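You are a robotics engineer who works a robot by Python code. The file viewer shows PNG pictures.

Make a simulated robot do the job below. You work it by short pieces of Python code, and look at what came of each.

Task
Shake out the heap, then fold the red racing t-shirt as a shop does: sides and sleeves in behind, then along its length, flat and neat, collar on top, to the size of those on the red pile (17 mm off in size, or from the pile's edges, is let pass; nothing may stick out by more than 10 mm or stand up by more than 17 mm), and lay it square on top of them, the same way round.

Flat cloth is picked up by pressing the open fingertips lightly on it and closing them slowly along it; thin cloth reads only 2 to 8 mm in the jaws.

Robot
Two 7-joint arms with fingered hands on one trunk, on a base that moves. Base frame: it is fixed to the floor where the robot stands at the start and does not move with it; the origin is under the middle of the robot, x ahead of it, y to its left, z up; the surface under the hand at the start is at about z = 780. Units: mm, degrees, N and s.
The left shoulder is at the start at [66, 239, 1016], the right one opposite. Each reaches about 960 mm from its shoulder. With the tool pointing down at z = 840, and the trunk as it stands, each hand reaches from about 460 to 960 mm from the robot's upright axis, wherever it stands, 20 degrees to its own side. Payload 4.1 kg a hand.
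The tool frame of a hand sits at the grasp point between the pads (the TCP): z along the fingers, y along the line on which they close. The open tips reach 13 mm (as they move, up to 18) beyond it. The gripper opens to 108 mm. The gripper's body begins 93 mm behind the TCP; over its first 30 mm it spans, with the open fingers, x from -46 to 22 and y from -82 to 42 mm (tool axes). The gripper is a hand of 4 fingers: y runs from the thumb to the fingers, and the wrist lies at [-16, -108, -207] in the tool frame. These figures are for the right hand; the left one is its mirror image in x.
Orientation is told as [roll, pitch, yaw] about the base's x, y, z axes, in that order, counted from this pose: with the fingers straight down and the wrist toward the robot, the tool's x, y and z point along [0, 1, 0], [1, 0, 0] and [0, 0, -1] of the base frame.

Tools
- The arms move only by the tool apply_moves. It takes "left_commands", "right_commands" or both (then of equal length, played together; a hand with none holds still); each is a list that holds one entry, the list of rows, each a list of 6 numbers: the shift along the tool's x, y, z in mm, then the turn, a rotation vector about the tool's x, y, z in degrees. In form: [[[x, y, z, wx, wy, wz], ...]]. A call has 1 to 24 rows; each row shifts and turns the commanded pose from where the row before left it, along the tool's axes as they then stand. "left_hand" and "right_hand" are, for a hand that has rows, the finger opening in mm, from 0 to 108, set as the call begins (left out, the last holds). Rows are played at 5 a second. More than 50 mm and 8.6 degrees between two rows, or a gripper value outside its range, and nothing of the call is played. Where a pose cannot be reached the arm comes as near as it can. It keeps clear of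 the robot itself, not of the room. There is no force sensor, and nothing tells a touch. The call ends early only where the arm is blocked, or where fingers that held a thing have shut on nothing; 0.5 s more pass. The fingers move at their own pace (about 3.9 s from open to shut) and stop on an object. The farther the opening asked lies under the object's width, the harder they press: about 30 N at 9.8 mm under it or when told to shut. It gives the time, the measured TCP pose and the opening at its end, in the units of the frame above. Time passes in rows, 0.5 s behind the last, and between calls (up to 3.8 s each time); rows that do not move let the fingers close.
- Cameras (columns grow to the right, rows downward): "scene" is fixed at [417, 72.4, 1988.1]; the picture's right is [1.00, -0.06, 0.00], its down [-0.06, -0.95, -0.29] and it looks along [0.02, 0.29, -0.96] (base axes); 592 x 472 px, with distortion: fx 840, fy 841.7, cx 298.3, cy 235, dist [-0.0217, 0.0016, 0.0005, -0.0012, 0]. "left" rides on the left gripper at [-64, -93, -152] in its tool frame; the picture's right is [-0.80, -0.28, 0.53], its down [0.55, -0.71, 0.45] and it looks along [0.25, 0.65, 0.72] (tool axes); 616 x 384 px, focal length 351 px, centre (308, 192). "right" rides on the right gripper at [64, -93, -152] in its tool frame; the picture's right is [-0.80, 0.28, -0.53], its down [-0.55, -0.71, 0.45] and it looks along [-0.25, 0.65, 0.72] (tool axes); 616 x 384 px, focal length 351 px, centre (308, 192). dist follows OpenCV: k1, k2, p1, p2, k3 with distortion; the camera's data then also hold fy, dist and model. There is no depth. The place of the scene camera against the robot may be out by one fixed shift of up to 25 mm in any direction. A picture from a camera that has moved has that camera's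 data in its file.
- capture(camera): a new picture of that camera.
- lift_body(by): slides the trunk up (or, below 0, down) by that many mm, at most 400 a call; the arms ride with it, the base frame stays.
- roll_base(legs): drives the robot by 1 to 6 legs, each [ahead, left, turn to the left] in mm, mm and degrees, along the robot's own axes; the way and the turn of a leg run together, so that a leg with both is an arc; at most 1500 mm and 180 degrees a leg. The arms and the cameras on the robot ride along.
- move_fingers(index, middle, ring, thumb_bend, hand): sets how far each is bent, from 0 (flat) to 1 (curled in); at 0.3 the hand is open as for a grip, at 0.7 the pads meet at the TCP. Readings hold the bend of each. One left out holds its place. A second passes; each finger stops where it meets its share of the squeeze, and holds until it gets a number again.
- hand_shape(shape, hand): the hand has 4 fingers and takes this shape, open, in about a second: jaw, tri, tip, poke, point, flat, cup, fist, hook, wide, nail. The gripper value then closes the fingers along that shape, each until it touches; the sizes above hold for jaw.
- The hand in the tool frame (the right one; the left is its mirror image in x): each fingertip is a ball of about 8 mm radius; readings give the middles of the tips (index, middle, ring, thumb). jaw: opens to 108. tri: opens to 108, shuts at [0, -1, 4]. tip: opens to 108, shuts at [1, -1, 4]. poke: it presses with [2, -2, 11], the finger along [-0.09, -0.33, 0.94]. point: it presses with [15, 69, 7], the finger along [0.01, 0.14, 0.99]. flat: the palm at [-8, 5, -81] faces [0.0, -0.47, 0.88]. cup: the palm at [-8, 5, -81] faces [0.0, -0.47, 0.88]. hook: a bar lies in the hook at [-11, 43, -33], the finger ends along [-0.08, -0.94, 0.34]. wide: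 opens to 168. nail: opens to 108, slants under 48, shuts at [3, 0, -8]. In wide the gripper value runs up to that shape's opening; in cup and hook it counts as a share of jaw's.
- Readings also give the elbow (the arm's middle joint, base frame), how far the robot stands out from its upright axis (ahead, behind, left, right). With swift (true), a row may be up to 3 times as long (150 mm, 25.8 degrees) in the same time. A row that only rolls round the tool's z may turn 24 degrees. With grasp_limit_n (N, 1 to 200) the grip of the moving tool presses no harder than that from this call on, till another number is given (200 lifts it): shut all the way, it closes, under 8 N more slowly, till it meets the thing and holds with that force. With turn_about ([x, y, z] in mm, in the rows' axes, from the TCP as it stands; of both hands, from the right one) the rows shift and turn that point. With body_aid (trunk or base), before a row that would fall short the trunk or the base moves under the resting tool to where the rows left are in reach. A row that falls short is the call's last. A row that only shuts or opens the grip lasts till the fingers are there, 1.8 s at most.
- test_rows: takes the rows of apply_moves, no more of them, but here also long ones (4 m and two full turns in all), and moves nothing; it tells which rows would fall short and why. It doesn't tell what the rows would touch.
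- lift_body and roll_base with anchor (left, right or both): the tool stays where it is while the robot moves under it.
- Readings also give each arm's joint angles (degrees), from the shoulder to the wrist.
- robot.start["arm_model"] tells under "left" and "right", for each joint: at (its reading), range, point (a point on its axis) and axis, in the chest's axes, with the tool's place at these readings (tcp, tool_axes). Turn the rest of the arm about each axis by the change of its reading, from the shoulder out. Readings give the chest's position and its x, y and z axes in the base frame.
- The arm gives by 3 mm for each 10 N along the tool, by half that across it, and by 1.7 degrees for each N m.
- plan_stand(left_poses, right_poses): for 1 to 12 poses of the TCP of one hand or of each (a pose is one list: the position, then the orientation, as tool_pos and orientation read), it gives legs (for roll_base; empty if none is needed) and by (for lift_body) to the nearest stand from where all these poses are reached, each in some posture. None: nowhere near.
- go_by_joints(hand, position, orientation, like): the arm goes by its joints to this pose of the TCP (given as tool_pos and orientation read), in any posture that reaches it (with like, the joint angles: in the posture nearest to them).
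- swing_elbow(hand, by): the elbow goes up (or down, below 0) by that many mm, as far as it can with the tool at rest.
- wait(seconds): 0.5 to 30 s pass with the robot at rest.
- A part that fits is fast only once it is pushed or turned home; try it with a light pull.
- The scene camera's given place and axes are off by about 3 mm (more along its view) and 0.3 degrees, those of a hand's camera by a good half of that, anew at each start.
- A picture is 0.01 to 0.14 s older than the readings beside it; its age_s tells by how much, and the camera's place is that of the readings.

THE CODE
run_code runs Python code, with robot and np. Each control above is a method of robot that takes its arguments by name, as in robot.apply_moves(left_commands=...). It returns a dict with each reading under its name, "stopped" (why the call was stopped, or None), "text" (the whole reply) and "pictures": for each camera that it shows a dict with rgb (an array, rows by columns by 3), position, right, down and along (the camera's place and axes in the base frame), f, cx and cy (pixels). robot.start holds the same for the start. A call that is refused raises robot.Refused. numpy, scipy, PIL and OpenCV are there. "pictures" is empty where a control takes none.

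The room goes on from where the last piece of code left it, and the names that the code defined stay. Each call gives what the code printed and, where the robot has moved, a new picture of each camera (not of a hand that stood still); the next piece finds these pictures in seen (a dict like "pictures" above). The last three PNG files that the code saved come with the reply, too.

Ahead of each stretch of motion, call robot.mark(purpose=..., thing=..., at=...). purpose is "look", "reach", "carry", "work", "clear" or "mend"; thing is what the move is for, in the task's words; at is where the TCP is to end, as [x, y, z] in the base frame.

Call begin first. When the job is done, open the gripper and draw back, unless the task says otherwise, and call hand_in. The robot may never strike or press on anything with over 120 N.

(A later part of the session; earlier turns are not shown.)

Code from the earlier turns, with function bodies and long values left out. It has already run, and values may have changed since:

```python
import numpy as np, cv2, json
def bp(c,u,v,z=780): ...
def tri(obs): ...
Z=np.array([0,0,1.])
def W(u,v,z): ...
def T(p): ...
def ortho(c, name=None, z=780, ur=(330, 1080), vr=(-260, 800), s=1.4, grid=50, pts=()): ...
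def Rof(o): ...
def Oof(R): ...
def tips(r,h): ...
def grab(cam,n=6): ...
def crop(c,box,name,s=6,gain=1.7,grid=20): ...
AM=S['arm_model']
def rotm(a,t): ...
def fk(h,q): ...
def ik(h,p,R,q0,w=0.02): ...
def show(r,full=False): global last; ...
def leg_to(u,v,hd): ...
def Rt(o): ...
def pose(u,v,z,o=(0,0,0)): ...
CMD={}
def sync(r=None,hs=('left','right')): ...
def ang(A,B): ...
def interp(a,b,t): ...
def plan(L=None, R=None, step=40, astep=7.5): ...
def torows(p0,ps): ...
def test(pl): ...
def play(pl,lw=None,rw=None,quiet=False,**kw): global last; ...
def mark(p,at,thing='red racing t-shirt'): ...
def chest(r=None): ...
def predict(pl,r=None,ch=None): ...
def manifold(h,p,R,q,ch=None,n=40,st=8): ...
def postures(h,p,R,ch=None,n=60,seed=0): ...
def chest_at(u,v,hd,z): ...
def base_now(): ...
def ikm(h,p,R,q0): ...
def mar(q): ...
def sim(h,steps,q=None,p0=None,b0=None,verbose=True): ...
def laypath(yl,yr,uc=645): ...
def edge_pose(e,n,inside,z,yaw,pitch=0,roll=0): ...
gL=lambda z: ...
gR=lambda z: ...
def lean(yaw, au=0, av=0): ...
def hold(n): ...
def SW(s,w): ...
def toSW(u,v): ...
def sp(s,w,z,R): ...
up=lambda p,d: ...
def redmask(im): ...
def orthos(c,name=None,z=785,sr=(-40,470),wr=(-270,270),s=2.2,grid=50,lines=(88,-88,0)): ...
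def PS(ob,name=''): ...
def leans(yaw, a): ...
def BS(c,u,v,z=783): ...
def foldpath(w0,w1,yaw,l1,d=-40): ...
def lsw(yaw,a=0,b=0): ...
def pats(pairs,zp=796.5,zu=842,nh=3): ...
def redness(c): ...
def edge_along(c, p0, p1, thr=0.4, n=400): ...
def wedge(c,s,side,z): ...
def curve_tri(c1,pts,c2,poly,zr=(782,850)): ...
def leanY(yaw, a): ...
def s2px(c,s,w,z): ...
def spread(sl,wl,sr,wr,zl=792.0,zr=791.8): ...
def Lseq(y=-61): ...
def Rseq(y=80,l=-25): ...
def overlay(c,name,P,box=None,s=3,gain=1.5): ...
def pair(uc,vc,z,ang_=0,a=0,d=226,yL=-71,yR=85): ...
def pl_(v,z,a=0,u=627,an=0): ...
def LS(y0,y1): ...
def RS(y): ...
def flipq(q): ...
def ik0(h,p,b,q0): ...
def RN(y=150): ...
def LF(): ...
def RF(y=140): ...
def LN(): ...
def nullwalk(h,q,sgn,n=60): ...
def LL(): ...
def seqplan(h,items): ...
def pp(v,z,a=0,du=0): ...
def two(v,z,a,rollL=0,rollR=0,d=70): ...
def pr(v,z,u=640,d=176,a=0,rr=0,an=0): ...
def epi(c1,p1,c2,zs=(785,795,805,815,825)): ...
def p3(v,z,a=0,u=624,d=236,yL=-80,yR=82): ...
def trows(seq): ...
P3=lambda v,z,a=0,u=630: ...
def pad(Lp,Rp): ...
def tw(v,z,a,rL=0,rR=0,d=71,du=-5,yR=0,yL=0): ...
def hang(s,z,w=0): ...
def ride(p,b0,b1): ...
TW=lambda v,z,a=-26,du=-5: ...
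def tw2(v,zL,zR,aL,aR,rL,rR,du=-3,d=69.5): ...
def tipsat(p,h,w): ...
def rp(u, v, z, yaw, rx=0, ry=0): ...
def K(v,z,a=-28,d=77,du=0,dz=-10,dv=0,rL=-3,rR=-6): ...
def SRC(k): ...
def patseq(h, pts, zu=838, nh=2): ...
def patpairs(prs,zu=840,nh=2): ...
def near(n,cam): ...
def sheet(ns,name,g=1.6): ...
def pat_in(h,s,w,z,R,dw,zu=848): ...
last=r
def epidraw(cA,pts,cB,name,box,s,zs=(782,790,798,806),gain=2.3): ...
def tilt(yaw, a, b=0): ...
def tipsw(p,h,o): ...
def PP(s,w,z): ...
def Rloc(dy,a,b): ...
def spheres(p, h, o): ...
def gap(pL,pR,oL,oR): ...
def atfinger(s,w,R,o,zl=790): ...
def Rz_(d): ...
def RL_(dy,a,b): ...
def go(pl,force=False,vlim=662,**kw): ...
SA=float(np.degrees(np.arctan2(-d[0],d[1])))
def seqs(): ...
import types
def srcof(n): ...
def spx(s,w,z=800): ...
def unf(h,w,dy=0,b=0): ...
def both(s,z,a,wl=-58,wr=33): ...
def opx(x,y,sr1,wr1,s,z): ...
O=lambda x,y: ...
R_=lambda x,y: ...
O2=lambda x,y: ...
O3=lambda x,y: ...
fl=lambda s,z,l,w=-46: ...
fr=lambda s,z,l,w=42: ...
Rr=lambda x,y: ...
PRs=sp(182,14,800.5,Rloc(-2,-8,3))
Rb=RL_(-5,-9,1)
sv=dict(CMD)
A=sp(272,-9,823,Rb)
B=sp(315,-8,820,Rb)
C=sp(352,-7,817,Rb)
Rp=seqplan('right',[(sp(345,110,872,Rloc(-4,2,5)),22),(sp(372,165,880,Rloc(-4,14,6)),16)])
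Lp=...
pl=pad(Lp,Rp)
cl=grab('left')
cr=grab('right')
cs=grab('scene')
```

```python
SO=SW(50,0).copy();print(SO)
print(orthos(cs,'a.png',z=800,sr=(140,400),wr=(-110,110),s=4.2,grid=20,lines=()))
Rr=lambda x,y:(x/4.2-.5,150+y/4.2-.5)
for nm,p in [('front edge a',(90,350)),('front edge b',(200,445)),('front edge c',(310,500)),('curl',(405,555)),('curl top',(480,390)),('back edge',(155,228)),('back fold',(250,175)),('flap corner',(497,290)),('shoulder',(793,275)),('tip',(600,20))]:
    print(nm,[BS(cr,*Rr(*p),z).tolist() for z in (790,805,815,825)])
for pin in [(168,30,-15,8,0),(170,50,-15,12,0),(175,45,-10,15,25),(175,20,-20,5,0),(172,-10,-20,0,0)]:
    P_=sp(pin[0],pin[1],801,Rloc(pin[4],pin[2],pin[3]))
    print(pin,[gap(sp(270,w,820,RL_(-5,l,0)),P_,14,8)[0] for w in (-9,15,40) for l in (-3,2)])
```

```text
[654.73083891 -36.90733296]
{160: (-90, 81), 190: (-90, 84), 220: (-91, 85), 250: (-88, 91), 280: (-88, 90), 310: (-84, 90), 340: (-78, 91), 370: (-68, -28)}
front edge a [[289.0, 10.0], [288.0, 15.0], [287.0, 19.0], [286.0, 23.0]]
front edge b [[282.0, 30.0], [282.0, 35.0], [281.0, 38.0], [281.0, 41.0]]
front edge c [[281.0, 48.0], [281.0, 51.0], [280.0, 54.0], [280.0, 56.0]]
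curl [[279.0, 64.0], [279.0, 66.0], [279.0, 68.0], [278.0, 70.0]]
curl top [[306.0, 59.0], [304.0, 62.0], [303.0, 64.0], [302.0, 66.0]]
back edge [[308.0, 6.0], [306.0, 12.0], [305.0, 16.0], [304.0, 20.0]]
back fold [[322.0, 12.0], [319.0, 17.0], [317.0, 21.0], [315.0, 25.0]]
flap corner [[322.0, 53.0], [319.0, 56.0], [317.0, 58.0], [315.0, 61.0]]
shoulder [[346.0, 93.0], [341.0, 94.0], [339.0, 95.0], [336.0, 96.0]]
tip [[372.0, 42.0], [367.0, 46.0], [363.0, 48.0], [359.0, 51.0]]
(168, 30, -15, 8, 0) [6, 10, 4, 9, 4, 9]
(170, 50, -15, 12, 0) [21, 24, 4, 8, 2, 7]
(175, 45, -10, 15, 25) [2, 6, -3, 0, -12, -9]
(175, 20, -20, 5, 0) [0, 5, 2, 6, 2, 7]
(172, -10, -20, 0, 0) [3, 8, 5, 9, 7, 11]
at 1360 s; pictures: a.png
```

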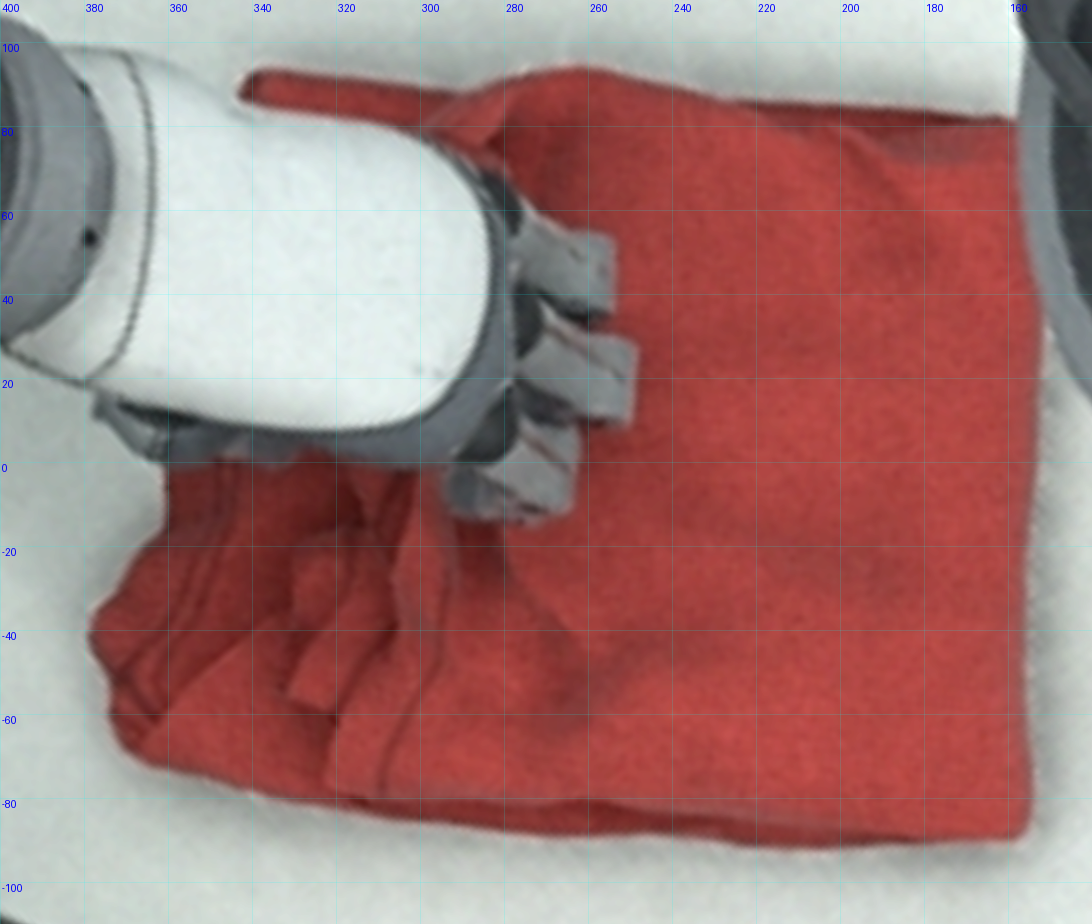

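```python
PRs=sp(178,40,802,Rloc(-2,-22,6))
Rb=RL_(-5,-3,3)
A=sp(279,38,819,Rb);B=sp(316,38,815,Rb);C=sp(348,39,811,Rb)
print(tipsw(PRs,'right',8),tipsw(A,'left',14))
Rp=seqplan('right',[(sp(240,135,875,Rloc(-3,-8,6)),28),(sp(178,60,852,Rloc(-2,-20,6)),26),(up(PRs,18),16),(PRs,6)])
Lp=seqplan('left',[(sp(310,0,862,RL_(-5,-5,1)),1.4),(up(A,34),16),(up(A,14),10),(A,7)])
print(len(Lp),len(Rp))
pl=pad(Lp,Rp)
sv=dict(CMD);CMD.update({h:pl[h][-1] for h in pl})
Lp=seqplan('left',[(B,7),(C,7),(up(C,14),14),(sp(364,10,852,RL_(-5,0,1)),16),(sp(380,-40,866,RL_(-5,4,-2)),18)])
Rp=[PRs]*(len(Lp)-4)+seqplan('right',[(up(PRs,16),8),(up(PRs,50),17)])
CMD.update(sv)
p2=pad(Lp,Rp);pl={h:pl[h]+p2[h] for h in pl}
predict(pl);print([gap(a,b,14,8)[0] for a,b in zip(pl['left'],pl['right'])])
```

```text
[[191.0, 32.0, 803.7], [190.0, 50.0, 801.7], [188.0, 69.0, 803.5], [167.0, 38.0, 794.6]] [[265.0, 28.0, 814.7], [264.0, 47.0, 813.7], [263.0, 65.0, 816.7], [295.0, 38.0, 817.0]]
19 14
left q [  79.   66. -103.  120.  114.  -24.  -53.] elbow [ 172.  525. 1273.] vmax 525.0 zmin 1226.0 err 0.0
right q [ 60.  51. -93.  89. -17.  26.  82.] elbow [ 663. -312. 1139.] vmax -41.0 zmin 1101.0 err 0.0
[77, 84, 86, 80, 65, 51, 41, 43, 40, 40, 43, 37, 34, 30, 24, 19, 13, 11, 10, 16, 22, 28, 34, 40, 46, 53, 59, 65, 72, 78, 78, 85, 92, 100, 105, 111, 117, 125]
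at 1360 s; pictures: none, as the robot has not moved
```

```python
mark('work',C)
r=go(pl,lw=14,rw=8)
cl0,cr0,cs0=cl,cr,cs
cl=grab('left');cr=grab('right');cs=grab('scene')
print(orthos(cs,'a.png',z=800,sr=(130,400),wr=(-115,115),s=4,grid=20,lines=()))
```

```text
t=1370.0 stopped=None
 left: uvz=[459.3 289.8 867.2] rpy_t=[  2.1  -4.1 -67.2] w=12.6 q=[79.6, 65.6, -103.2, 120.8, 112.6, -23.9, -51.5] el=[ 169.  525. 1275.]
 right: uvz=[614.4 141.2 855.5] rpy_t=[  6.6 -21.8 110.4] w=7.2 q=[60.8, 51.9, -93.8, 90.8, -16.9, 25.5, 81.8] el=[ 660. -315. 1145.]
 base uv=[102. -96.] hd=29.2 chest z=1233.6
 err {'left': [1.0, -1.0, 1.2], 'right': [-1.5, -0.2, 3.5]}
{160: (-90, 43), 190: (-90, 61), 220: (-91, 71), 250: (-88, 90), 280: (-88, 92), 310: (-84, 91), 340: (-78, 92), 370: (-68, -44)}
at 1370 s; pictures: scene, right, left, a.png
```

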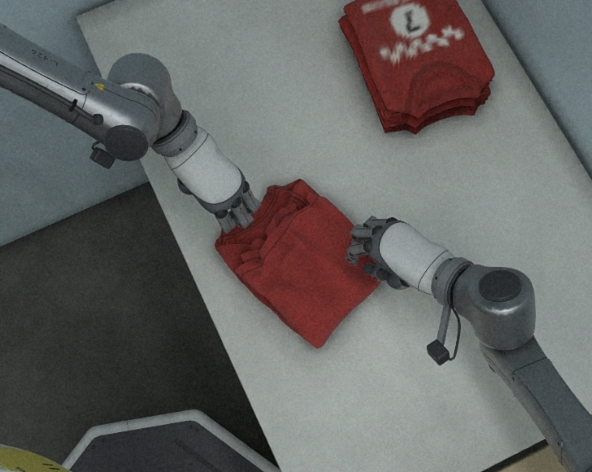

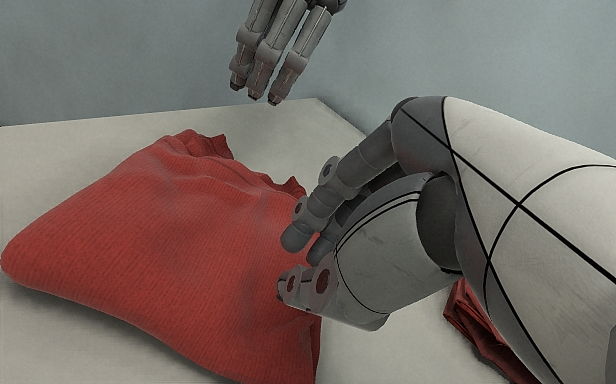

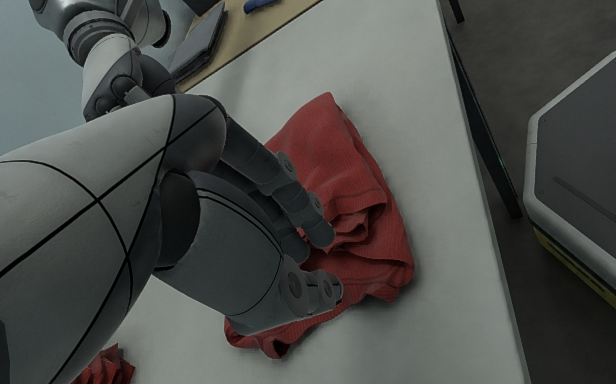

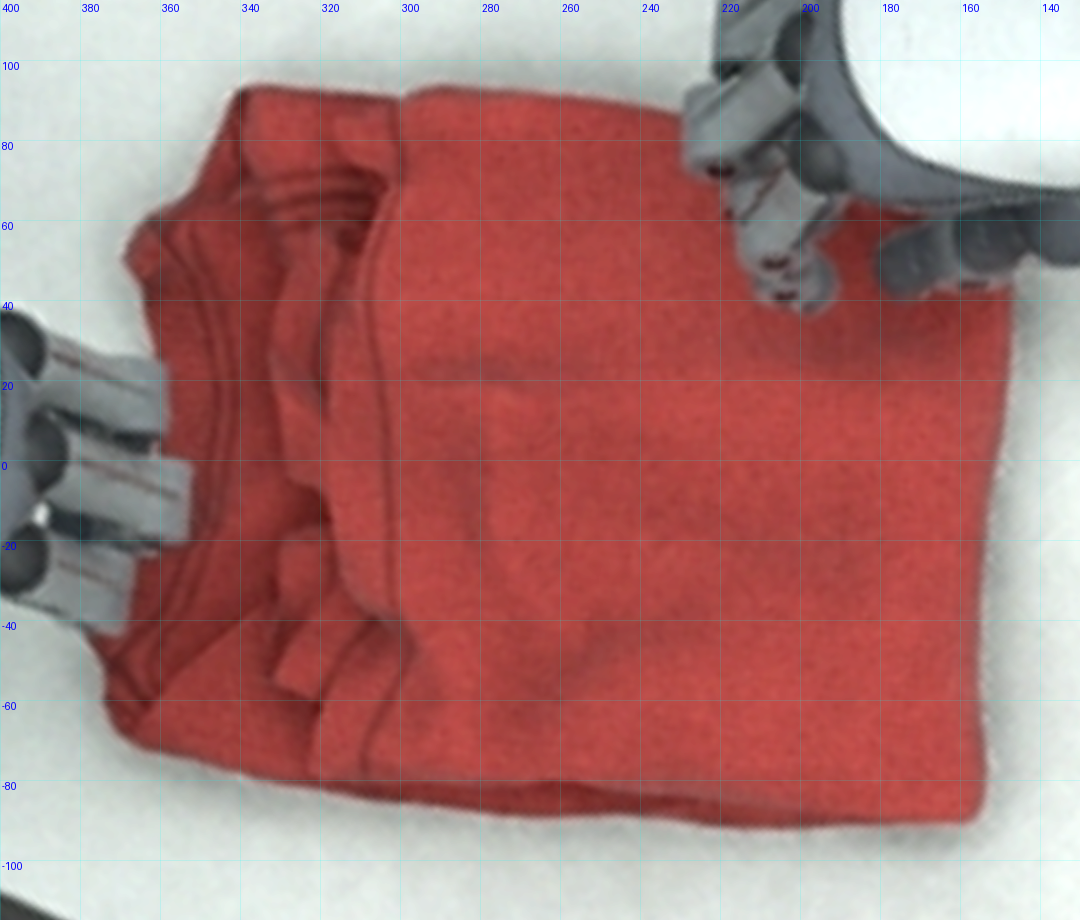

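```python
c_=SW(250,1.5).copy();SA=SA-3.5;a_=np.radians(SA);SO=c_-250*np.array([-np.sin(a_),np.cos(a_)]);yl=-90+SA;yf=90+SA
print(SO,SA)
print(orthos(cs,'a.png',z=795,sr=(130,400),wr=(-115,115),s=4,grid=20,lines=(88,-88)))
print([f'{x}' for x in robot.start['arm_model']['left']['joints'][0].items()] if 'joints' in robot.start['arm_model']['left'] else robot.start['arm_model']['left'].keys())
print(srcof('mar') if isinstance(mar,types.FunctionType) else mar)
Lseq=[sp(352,-10,840,RL_(0,3,0)),sp(345,-10,792,RL_(0,3,0)),sp(335,-12,850,RL_(14,12,-18)),sp(380,-30,850,RL_(8,40,-14)),sp(360,-25,824,RL_(5,44,-12)),sp(303,-58,824,RL_(0,44,-8)),sp(290,-58,900,RL_(0,25,-6)),sp(260,-58,1000,RL_(0,0,-6))]
Rseq=[sp(385,90,880,Rloc(0,30,6)),sp(365,60,826,Rloc(0,44,8)),sp(303,58,824,Rloc(0,44,8)),sp(295,58,880,Rloc(0,36,10)),sp(260,58,1000,Rloc(0,0,10))]
bn=base_now()
for B in [(102,-96,29,1235),(104,-40,22,1235),(104,0,18,1235),(104,0,25,1200),(104,-20,15,1200),(104,20,25,1235),(104,20,15,1235),(104,-10,30,1235)]:
    o=[]
    for h,S_ in (('left',Lseq),('right',Rseq)):
        q,res=sim(h,[(None,B)]+[(p,None) for p in S_],verbose=False);res=np.array(res)
        o.append((h[0],res[:,0].max().round(1),res[:,1].max().round(0),res[:,2].round(0).tolist()))
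    print(B,*o,sep='\n    ')
```

```text
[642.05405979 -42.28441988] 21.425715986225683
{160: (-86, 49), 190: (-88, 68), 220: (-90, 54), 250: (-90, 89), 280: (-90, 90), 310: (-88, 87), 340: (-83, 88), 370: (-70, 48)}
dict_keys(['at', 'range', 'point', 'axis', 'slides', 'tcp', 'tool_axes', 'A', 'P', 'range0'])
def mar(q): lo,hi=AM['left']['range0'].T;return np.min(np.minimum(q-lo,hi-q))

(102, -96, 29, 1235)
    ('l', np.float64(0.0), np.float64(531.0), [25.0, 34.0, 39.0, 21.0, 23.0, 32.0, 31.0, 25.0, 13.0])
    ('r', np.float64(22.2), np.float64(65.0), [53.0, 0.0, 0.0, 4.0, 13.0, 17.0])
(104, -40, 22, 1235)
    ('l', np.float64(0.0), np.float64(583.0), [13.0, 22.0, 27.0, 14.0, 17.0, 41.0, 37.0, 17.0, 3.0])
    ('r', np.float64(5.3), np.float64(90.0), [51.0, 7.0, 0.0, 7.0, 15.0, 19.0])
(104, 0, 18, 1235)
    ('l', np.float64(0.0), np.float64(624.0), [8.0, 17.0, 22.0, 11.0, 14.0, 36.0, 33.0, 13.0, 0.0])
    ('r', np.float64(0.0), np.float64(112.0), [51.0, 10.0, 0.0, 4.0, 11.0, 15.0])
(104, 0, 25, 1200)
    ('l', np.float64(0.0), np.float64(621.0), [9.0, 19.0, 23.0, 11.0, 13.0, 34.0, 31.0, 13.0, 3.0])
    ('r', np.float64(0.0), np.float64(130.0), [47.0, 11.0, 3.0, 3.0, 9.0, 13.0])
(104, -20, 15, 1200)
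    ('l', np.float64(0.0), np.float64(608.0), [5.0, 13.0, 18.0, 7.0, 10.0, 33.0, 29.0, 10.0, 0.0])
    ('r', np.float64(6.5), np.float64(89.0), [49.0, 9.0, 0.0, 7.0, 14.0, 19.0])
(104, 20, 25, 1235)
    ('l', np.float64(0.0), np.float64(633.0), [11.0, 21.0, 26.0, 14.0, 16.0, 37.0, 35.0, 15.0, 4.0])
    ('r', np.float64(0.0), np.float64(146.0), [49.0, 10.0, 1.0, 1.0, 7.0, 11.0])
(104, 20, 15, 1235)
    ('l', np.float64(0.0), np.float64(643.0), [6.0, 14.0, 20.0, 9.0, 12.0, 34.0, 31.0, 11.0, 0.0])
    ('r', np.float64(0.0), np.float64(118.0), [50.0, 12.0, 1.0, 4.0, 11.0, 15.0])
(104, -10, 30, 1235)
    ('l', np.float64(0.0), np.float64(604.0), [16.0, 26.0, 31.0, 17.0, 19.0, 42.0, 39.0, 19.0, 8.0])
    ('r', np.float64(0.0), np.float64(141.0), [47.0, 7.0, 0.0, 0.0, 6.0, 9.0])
at 1370 s; pictures: a.png
```

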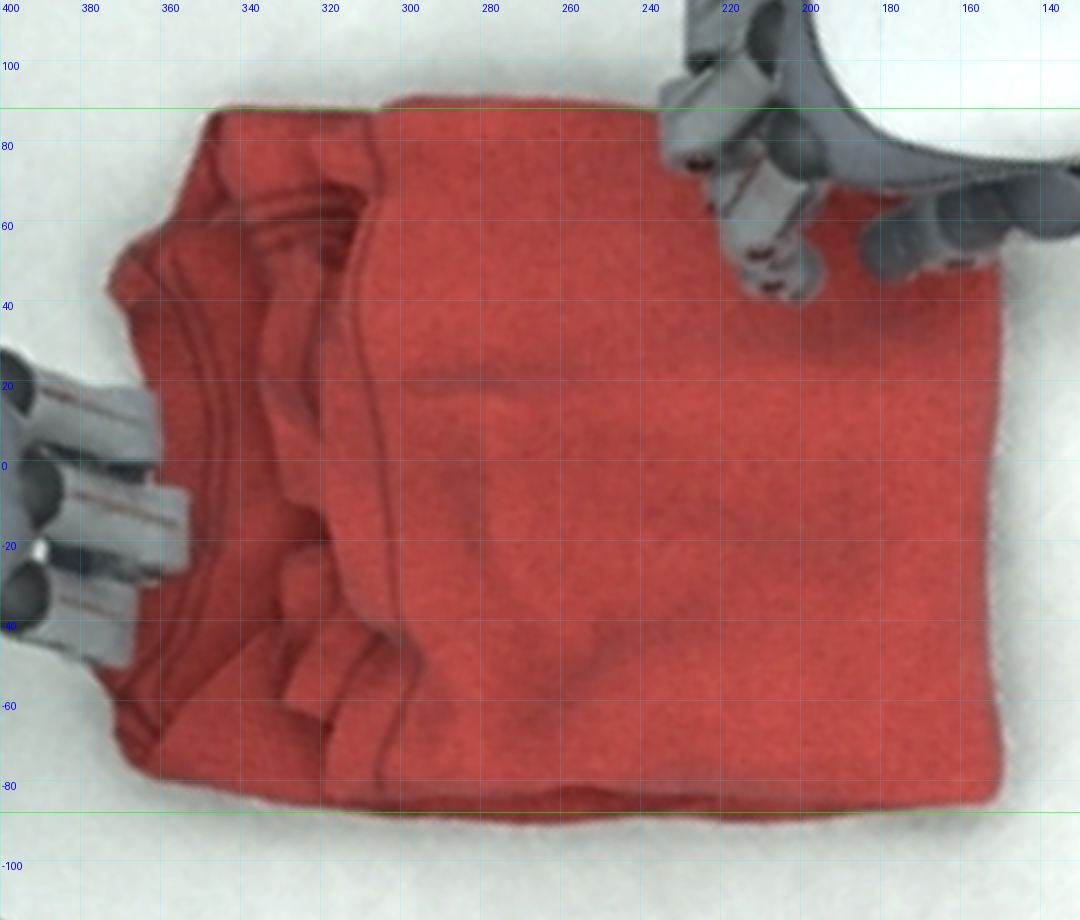

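```python
print(AM['left']['range0'].T)
def ev(B,Lseq=Lseq,Rseq=Rseq):
    o={}
    for h,S_ in (('left',Lseq),('right',Rseq)):
        q,res=sim(h,[(None,B)]+[(p,None) for p in S_],verbose=False);res=np.array(res)
        o[h]=(float(res[:,0].max().round(1)),int(res[:,1].max()),res[:,2].round(0).astype(int).tolist())
    return o
for B in [(104,v,hd,z) for v in (-20,20) for hd in (5,15,25) for z in (1080,1140)]:
    o=ev(B,Lseq[:-1],Rseq[:-1]);print(B,o['left'],o['right'][0],o['right'][2])
q,_=sim('right',[(None,(104,20,15,1140))]+[(p,None) for p in Rseq])
```

```text
[[ -66.  -23. -147.    2. -164. -115. -172.]
 [ 170.  147.  147.  144.  164.  115.  172.]]
(104, -20, 5, 1080) (19.4, 608, [0, 0, 3, 0, 6, 25, 20, 9]) 26.8 [49, 0, 0, 5, 15]
(104, -20, 5, 1140) (14.9, 608, [0, 3, 7, 0, 6, 27, 23, 7]) 35.5 [48, 0, 0, 0, 12]
(104, -20, 15, 1080) (0.1, 615, [0, 8, 8, 0, 4, 22, 18, 8]) 0.0 [49, 16, 7, 12, 18]
(104, -20, 15, 1140) (0.0, 612, [0, 9, 12, 1, 4, 25, 21, 6]) 0.0 [49, 13, 3, 9, 15]
(104, -20, 25, 1080) (0.0, 615, [6, 14, 15, 1, 3, 21, 17, 6]) 0.0 [40, 18, 11, 11, 16]
(104, -20, 25, 1140) (0.0, 612, [7, 16, 19, 6, 8, 28, 24, 9]) 0.0 [43, 14, 7, 7, 12]
(104, 20, 5, 1080) (34.8, 628, [0, 0, 2, 0, 0, 0, 1, 0]) 0.0 [49, 8, 1, 12, 21]
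(104, 20, 5, 1140) (7.9, 644, [0, 7, 11, 0, 7, 27, 23, 8]) 6.6 [48, 5, 0, 12, 21]
(104, 20, 15, 1080) (12.6, 655, [0, 3, 10, 0, 4, 21, 18, 7]) 0.0 [46, 21, 14, 14, 19]
(104, 20, 15, 1140) (2.6, 647, [0, 6, 6, 0, 0, 13, 9, 0]) 0.0 [49, 17, 10, 10, 16]
(104, 20, 25, 1080) (0.0, 652, [2, 11, 13, 0, 1, 18, 15, 3]) 0.0 [37, 20, 14, 12, 17]
(104, 20, 25, 1140) (0.0, 645, [4, 13, 17, 4, 6, 25, 22, 7]) 0.0 [41, 16, 9, 8, 13]
  r [616. 141. 852.] q [ 73.  52. -97.  95. -19.  36.  87.] el [ 612. -309. 1115.] vmax -309 marg 49 err 0.0
  r [585. 349. 880.] q [ 113.   -2. -130.   50.  -19.   60.  127.] el [ 526.   77. 1240.] vmax 77 marg 17 err 0.0
  r [565. 319. 826.] q [ 110.  -11. -137.   44.  -21.   68.  131.] el [ 498.  112. 1199.] vmax 112 marg 10 err 0.0
  r [585. 261. 824.] q [ 113.   -2. -137.   59.  -24.   60.  131.] el [ 527.   77. 1237.] vmax 77 marg 10 err 0.0
  r [588. 254. 880.] q [ 116.    8. -131.   67.  -23.   58.  128.] el [ 549.   32. 1283.] vmax 32 marg 16 err 0.0
  r [ 601.  221. 1000.] q [ 109.   40. -113.   89.  -18.   45.  116.] el [ 607. -169. 1308.] vmax -7 marg 19 err 0.0
at 1370 s; pictures: none, as the robot has not moved
```

```python
LIFT=sp(338,-16,850,RL_(14,10,-20))
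for dy,a,b in [(0,44,14),(8,44,14),(8,40,14),(-6,42,14)]:
    RRs=Rloc(dy,a,b)
    E0=atfinger(385,64,RRs,68,791);E1=atfinger(334,62,RRs,68,790)
    print((dy,a,b),toSW(*T(E1[0])[:2]).round(0),E1[0][2].round(1),tipsw(E1,'right',68),[gap(LIFT,e,0,68) for e in (E0,E1)])
    Rs=[sp(380,100,880,Rloc(dy,30,10)),E0,E1,(E1[0]+Z*55,Rloc(dy,36,12))]
    for B in [(104,-10,26,1150),(104,5,24,1165)]:
        q,res=sim('right',[(None,B)]+[(p,None) for p in Rs],verbose=False);print('   ',B,np.array(res)[:,2].round(0),np.array(res)[:,0].max().round(1))
Ls=[sp(352,-14,840,RL_(0,3,0)),sp(345,-14,792,RL_(0,3,0)),LIFT,sp(385,-35,850,RL_(8,40,-14)),sp(362,-28,824,RL_(5,44,-12)),sp(303,-58,824,RL_(0,44,-8)),sp(290,-58,900,RL_(0,25,-6))]
for B in [(104,-10,26,1150),(104,5,24,1165),(104,-10,28,1170)]:
    q,res=sim('left',[(None,B)]+[(p,None) for p in Ls],verbose=False);print('   ',B,np.array(res)[:,2].round(0),np.array(res)[:,1].max().round(0))
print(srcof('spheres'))
```

```text
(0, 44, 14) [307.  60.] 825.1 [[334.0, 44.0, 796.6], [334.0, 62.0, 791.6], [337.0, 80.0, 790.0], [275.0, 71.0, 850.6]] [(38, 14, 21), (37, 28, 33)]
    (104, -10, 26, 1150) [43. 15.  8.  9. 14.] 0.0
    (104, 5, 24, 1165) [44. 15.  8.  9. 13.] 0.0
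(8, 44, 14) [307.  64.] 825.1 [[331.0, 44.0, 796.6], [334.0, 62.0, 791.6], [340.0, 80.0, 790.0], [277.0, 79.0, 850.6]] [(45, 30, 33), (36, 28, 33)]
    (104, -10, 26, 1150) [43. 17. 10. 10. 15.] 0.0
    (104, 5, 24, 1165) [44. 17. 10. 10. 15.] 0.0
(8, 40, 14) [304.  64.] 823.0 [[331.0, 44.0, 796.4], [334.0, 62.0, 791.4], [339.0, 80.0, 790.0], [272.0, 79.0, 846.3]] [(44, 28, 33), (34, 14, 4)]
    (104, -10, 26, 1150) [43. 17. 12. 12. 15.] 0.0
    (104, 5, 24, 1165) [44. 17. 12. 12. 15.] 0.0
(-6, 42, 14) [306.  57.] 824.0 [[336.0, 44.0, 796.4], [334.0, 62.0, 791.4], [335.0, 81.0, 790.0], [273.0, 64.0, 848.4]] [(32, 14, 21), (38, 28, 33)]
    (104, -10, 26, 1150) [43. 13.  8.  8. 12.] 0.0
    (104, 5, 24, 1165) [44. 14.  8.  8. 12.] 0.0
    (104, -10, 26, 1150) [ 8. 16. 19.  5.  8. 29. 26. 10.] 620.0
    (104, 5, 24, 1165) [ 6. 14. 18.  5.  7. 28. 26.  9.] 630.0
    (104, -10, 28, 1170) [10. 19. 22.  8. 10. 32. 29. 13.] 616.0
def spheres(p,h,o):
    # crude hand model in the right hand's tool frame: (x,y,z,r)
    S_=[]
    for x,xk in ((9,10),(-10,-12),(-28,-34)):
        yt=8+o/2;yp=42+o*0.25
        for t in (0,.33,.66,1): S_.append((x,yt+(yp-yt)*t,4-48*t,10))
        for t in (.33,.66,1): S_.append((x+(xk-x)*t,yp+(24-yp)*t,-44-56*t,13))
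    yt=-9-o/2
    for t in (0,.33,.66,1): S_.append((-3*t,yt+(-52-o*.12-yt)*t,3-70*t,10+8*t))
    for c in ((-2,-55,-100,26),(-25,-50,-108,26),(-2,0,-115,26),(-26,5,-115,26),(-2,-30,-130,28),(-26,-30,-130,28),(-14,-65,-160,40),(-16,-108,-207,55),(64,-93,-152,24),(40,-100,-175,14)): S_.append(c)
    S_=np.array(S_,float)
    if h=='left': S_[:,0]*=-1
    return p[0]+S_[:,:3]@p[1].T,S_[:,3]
at 1370 s; pictures: none, as the robot has not moved
```

```python
mark('reach',sp(345,-14,792,RL_(0,3,0)))
r=robot.roll_base(legs=[leg_to(103,-10,28)],anchor='both');show(r);sync(r)
if not r['stopped']:
    r=robot.lift_body(by=float(1170-r['chest position'][2]),anchor='both');show(r);sync(r)
cl=grab('left');cr=grab('right');cs=grab('scene')
crop(cl,(200,170,440,384),'b.png',s=4.4,gain=1.9)
orthos(cs,'a.png',z=792,sr=(280,400),wr=(-115,115),s=4.6,grid=20,lines=())
```

```text
t=1372.5 stopped=None
 left: uvz=[459.7 288.5 867.9] rpy_t=[  2.1  -4.  -67.4] w=12.6 q=[81.3, 60.2, -112.6, 129.5, 68.4, -14.5, -7.2] el=[ 215.  597. 1270.]
 right: uvz=[614.6 140.1 855.2] rpy_t=[  6.5 -21.8 110.6] w=7.2 q=[55.9, 60.9, -92.2, 97.1, -18.3, 28.6, 77.5] el=[ 641. -305. 1156.]
 base uv=[102. -11.] hd=28.2 chest z=1235.7
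t=1374.2 stopped=None
 left: uvz=[459.5 288.9 868.2] rpy_t=[  2.1  -4.1 -67.4] w=12.6 q=[93.2, 63.3, -115.2, 134.4, 82.3, -14.1, -12.5] el=[ 209.  590. 1272.]
 right: uvz=[614.8 140.3 855.9] rpy_t=[  6.5 -21.8 110.6] w=7.2 q=[62.6, 65.6, -93.3, 103.0, -18.9, 28.7, 83.9] el=[ 646. -315. 1138.]
 base uv=[102. -11.] hd=28.2 chest z=1171.3
at 1374 s; pictures: scene, b.png, a.png
```

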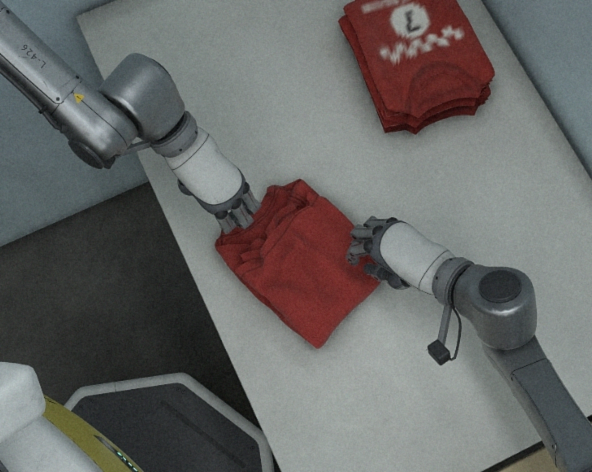

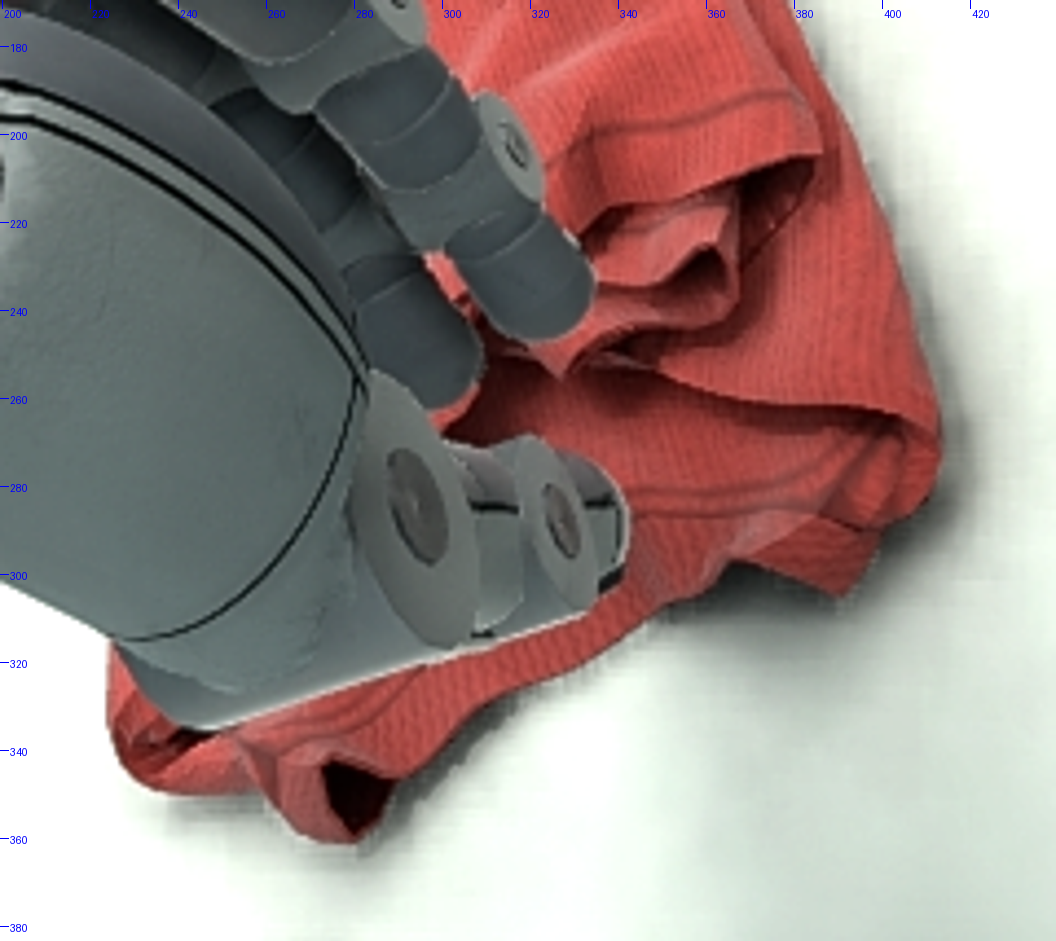

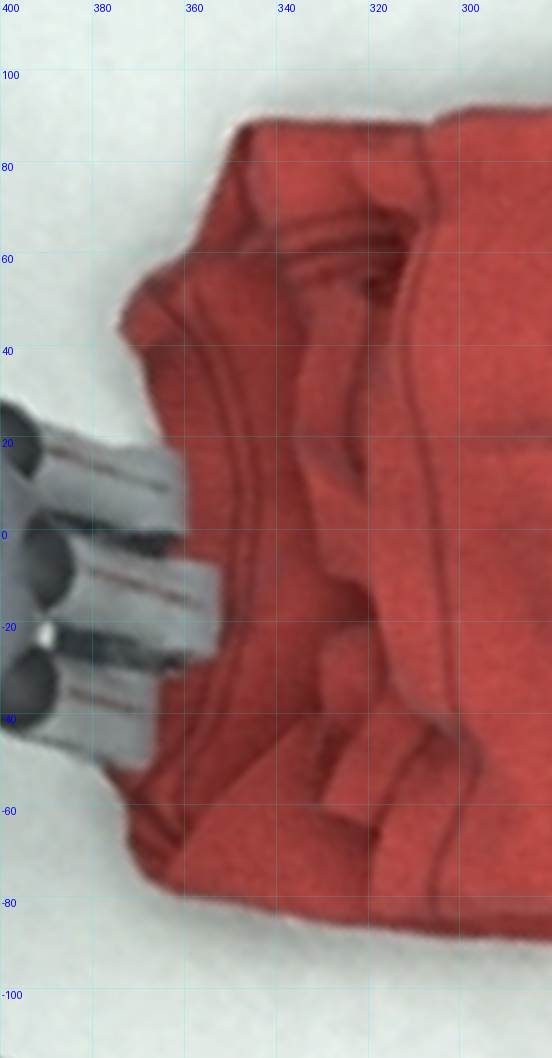

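```python
GL=sp(357,-10,793.8,RL_(0,8,0));WR=sp(385,112,862,Rloc(8,34,12))
print(tipsw(GL,'left',34))
pl=plan(L=[sp(376,-36,864,RL_(-2,5,-2)),sp(366,-20,850,RL_(0,7,-1)),up(GL,34)],R=[sp(235,115,878,Rloc(2,-6,8)),sp(320,135,878,Rloc(6,14,10)),WR],step=24,astep=5.5)
predict(pl);print(min(gap(a,b,34,68)[0] for a,b in zip(pl['left'],pl['right'])))
mark('reach',GL)
r=go(pl,lw=34,rw=68)
cl=grab('left');cr=grab('right');cs=grab('scene')
overlay(cl,'a.png',tips(last,'left')-Z*34,box=(200,130,490,384),s=3.6,gain=1.8)
```

```text
[[332.0, -18.0, 793.3], [332.0, 1.0, 793.3], [334.0, 19.0, 797.3], [382.0, -10.0, 787.6]]
left q [  85.   58. -107.  123.  104.  -15.  -33.] elbow [ 240.  584. 1222.] vmax 587.0 zmin 1222.0 err 0.0
right q [ 100.    3. -132.   37.  -23.   71.  121.] elbow [ 556.  110. 1202.] vmax 110.0 zmin 1156.0 err 0.0
60
t=1377.8 stopped=None
 left: uvz=[502.3 286.7 827. ] rpy_t=[  0.1  -7.8 -65.7] w=32.0 q=[86.7, 57.0, -109.1, 123.7, 101.2, -13.5, -29.6] el=[ 243.  582. 1229.]
 right: uvz=[605.9 357.8 861.6] rpy_t=[ 14.2  33.  127.5] w=65.9 q=[99.4, 5.0, -126.2, 39.1, -29.4, 71.2, 123.3] el=[ 561.  104. 1204.]
 base uv=[102. -11.] hd=28.2 chest z=1170.7
 err {'left': [-0.1, 0.3, -0.8], 'right': [0.3, 0.7, -0.4]}
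at 1378 s; pictures: scene, right, left, a.png
```

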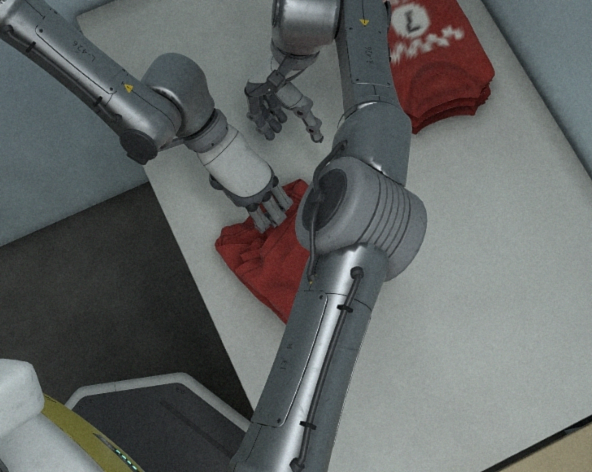

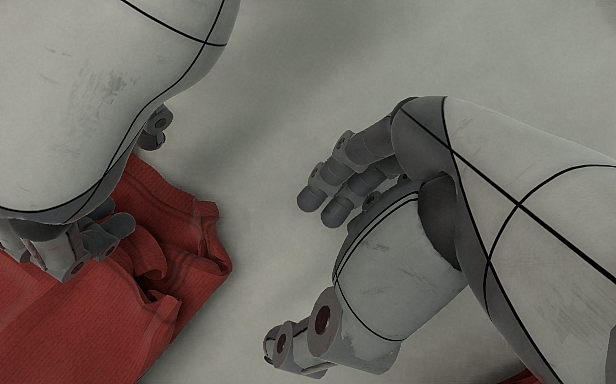

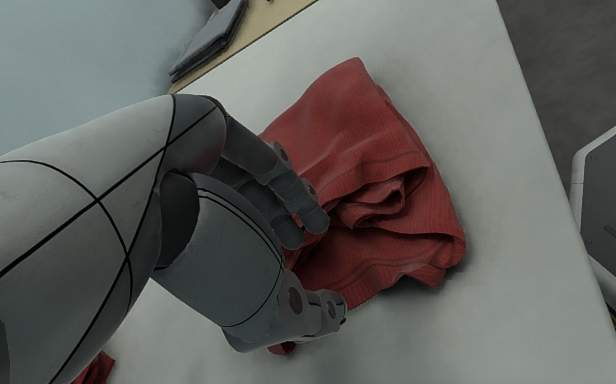

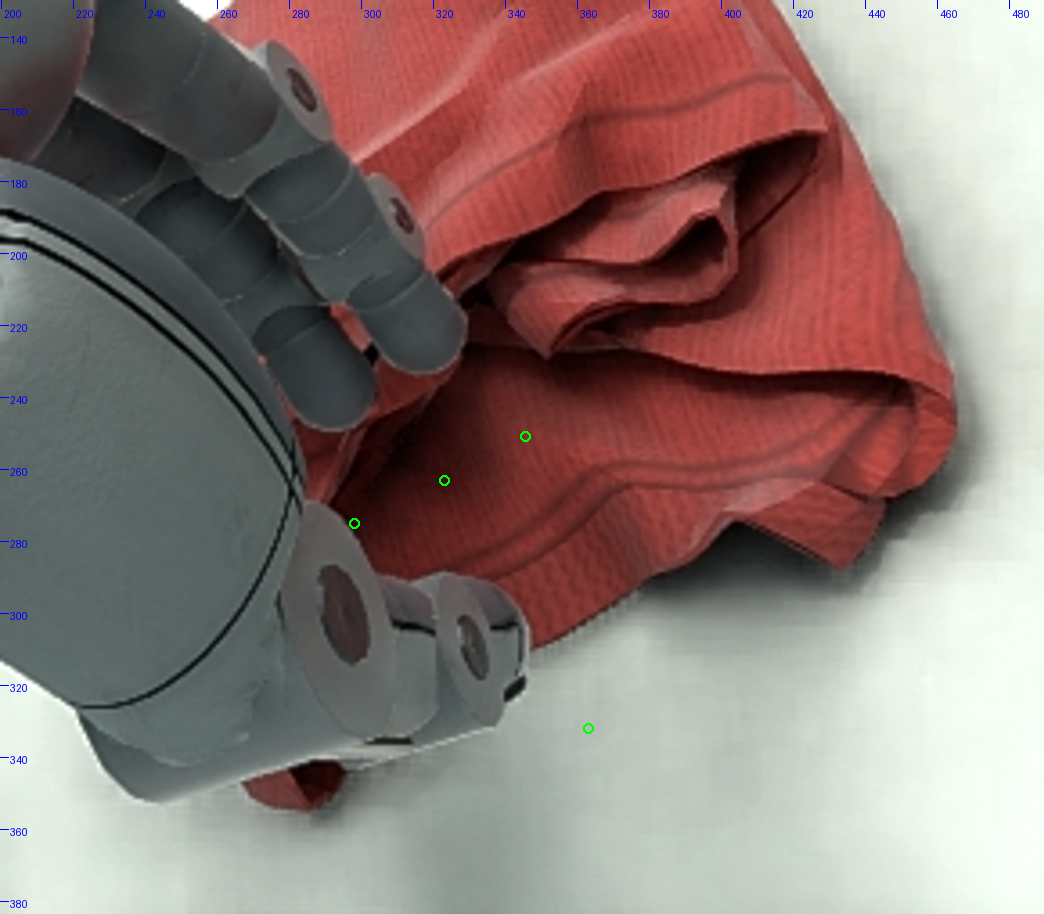

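```python
GL=sp(356,-8,792.6,RL_(0,3,0));GL2=sp(342,-8,792.2,RL_(0,3,0))
mark('reach',GL)
go({'left':seqplan('left',[(up(GL,20),8),(up(GL,9),6),(GL,3.5)])},quiet=True)
r=play({'left':seqplan('left',[(GL2,2.4),(None,3)])},lw=0)
Lw=[sp(342,-8,804,RL_(2,4,-2)),sp(340,-8,826,RL_(8,7,-10)),sp(334,-8,848,RL_(14,10,-19))]
mark('work',Lw[-1])
pl=plan(L=Lw,step=[6,9,9],astep=4);predict(pl)
r=go(pl)
cl=grab('left');cr=grab('right');cs=grab('scene')
crop(cr,(40,100,340,384),'a.png',s=3.6,gain=1.7);crop(cl,(230,130,520,384),'b.png',s=3.4,gain=1.9)
```

```text
t=1381.7 stopped=None
 left: uvz=[510.4 273.8 793.8] rpy_t=[  0.3  -3.1 -65.6] w=0.0 q=[85.1, 51.4, -113.1, 121.2, 78.1, -13.3, -8.3] el=[ 272.  569. 1209.]
 right: uvz=[605.6 358.  861.2] rpy_t=[ 14.2  33.  127.5] w=65.9 q=[99.3, 4.8, -126.3, 38.8, -29.4, 71.3, 123.2] el=[ 561.  104. 1203.]
 base uv=[102. -11.] hd=28.2 chest z=1171.5
 err {'left': [0.8, 0.7, 1.6]}
left q [ 53.  58. -83. 134.  22. -36.  22.] elbow [ 158.  600. 1073.] vmax 603.0 zmin 1073.0 err 0.0
t=1384.3 stopped=None
 left: uvz=[511.7 265.8 847.3] rpy_t=[ 19.5 -10.3 -54.9] w=0.0 q=[53.1, 58.3, -83.7, 134.3, 21.1, -36.7, 23.0] el=[ 158.  599. 1073.]
 right: uvz=[606.  358.1 861.2] rpy_t=[ 14.3  33.  127.5] w=65.9 q=[99.2, 4.8, -126.3, 38.8, -29.4, 71.3, 123.2] el=[ 561.  104. 1203.]
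 base uv=[102. -11.] hd=28.2 chest z=1171.5
 err {'left': [-0.9, 0.0, -0.7]}
at 1385 s; pictures: scene, left, a.png, b.png
```

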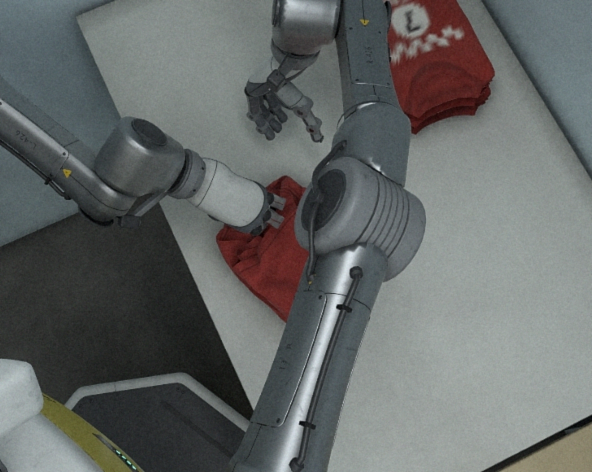

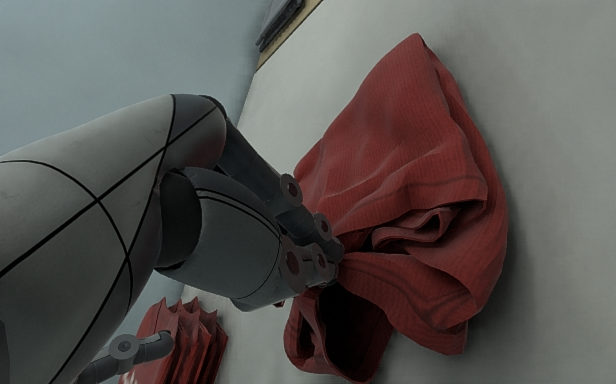

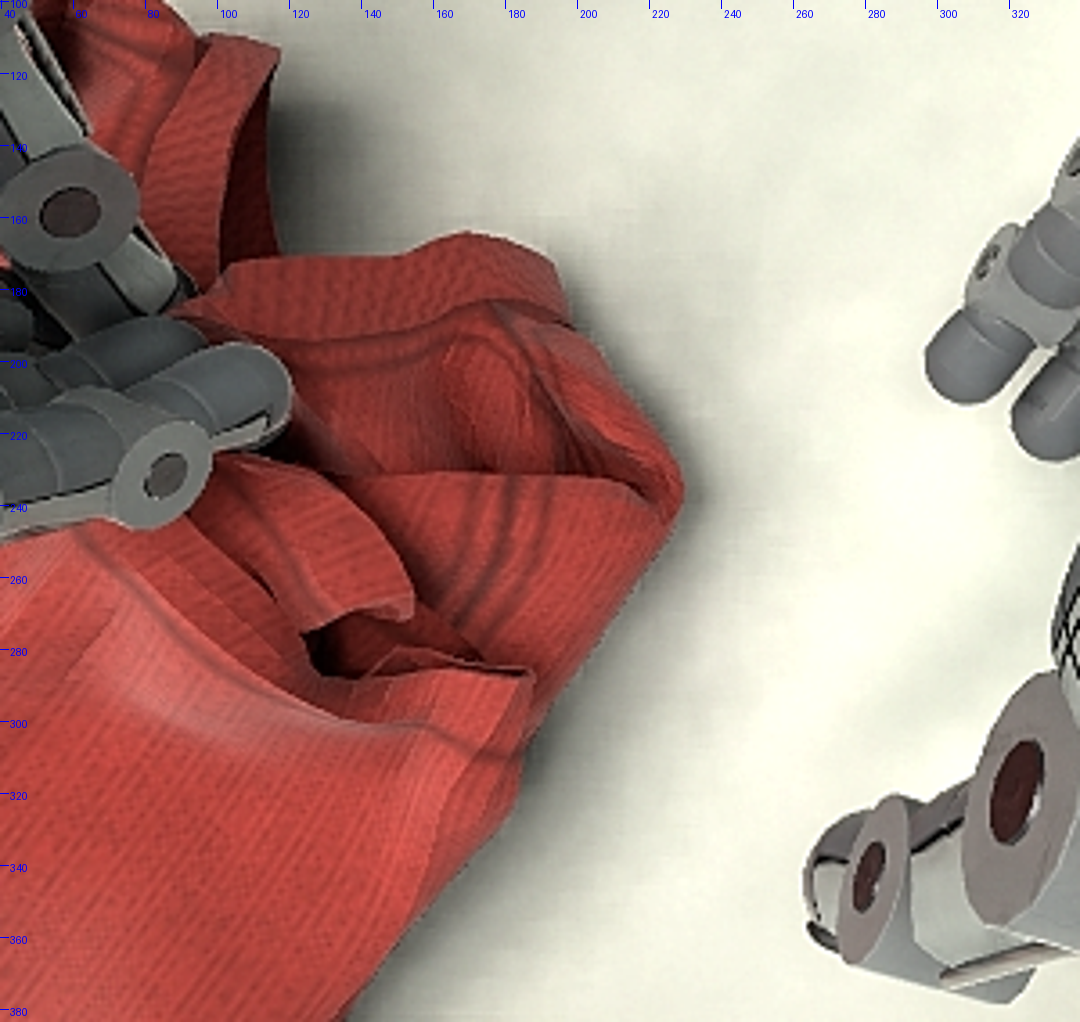

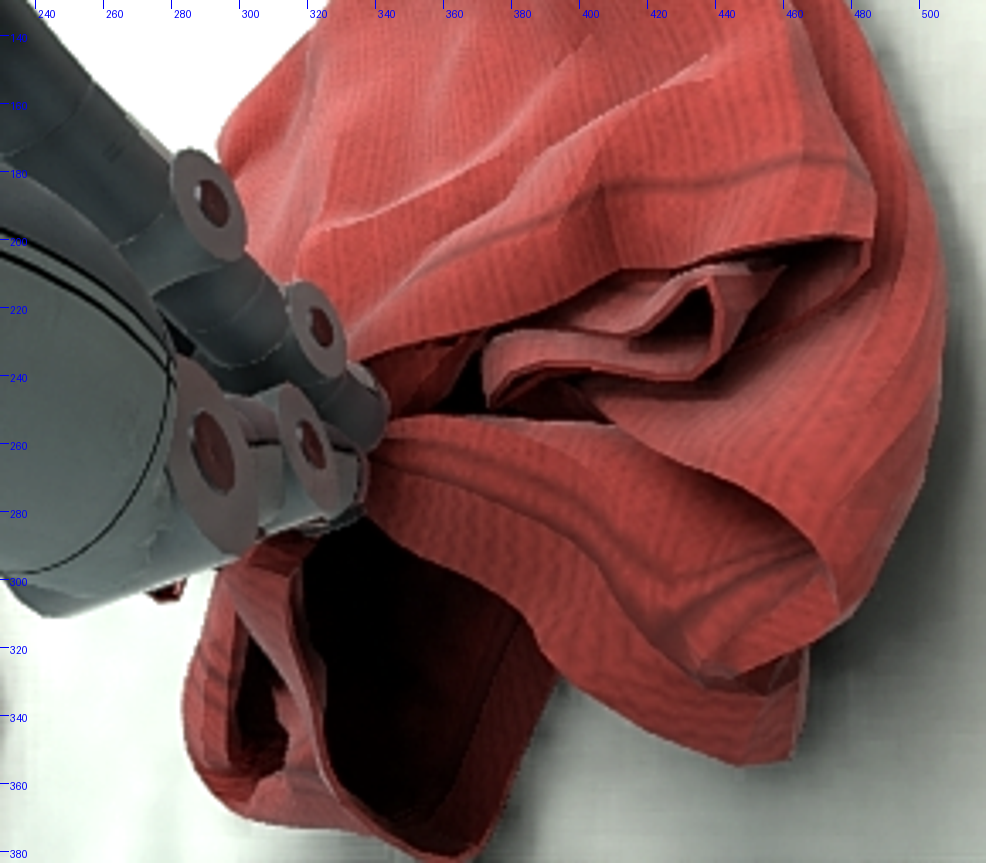

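```python
crop(cs,(205,160,325,280),'a.png',s=8,gain=1.7,grid=10)
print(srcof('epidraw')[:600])
epidraw(cr,[(170,164),(229,236),(207,198),(197,188),(117,113),(187,287)],cl,'b.png',(250,230,500,384),4.4)
for p in [(170,164),(229,236),(207,198),(187,287)]: print(p,[BS(cr,*p,z).tolist() for z in (785,795,805,815,825)])
```

```text
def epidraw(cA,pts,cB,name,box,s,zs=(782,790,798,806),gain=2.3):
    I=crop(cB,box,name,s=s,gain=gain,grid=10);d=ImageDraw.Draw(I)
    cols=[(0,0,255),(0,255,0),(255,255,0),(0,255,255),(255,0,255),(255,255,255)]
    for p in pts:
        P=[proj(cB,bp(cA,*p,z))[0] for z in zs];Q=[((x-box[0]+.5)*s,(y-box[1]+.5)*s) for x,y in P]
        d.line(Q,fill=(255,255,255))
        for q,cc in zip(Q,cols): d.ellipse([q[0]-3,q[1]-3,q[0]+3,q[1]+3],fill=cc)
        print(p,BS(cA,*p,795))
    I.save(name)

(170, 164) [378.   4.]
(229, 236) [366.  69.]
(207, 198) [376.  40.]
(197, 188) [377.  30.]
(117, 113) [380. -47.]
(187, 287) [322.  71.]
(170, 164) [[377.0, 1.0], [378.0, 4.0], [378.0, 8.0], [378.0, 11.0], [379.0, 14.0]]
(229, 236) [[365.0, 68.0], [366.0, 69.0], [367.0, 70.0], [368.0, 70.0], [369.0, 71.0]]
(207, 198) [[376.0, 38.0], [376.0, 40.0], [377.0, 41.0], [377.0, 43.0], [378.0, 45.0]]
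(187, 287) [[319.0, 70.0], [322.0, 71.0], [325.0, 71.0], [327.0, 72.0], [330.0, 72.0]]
at 1385 s; pictures: a.png, b.png
```

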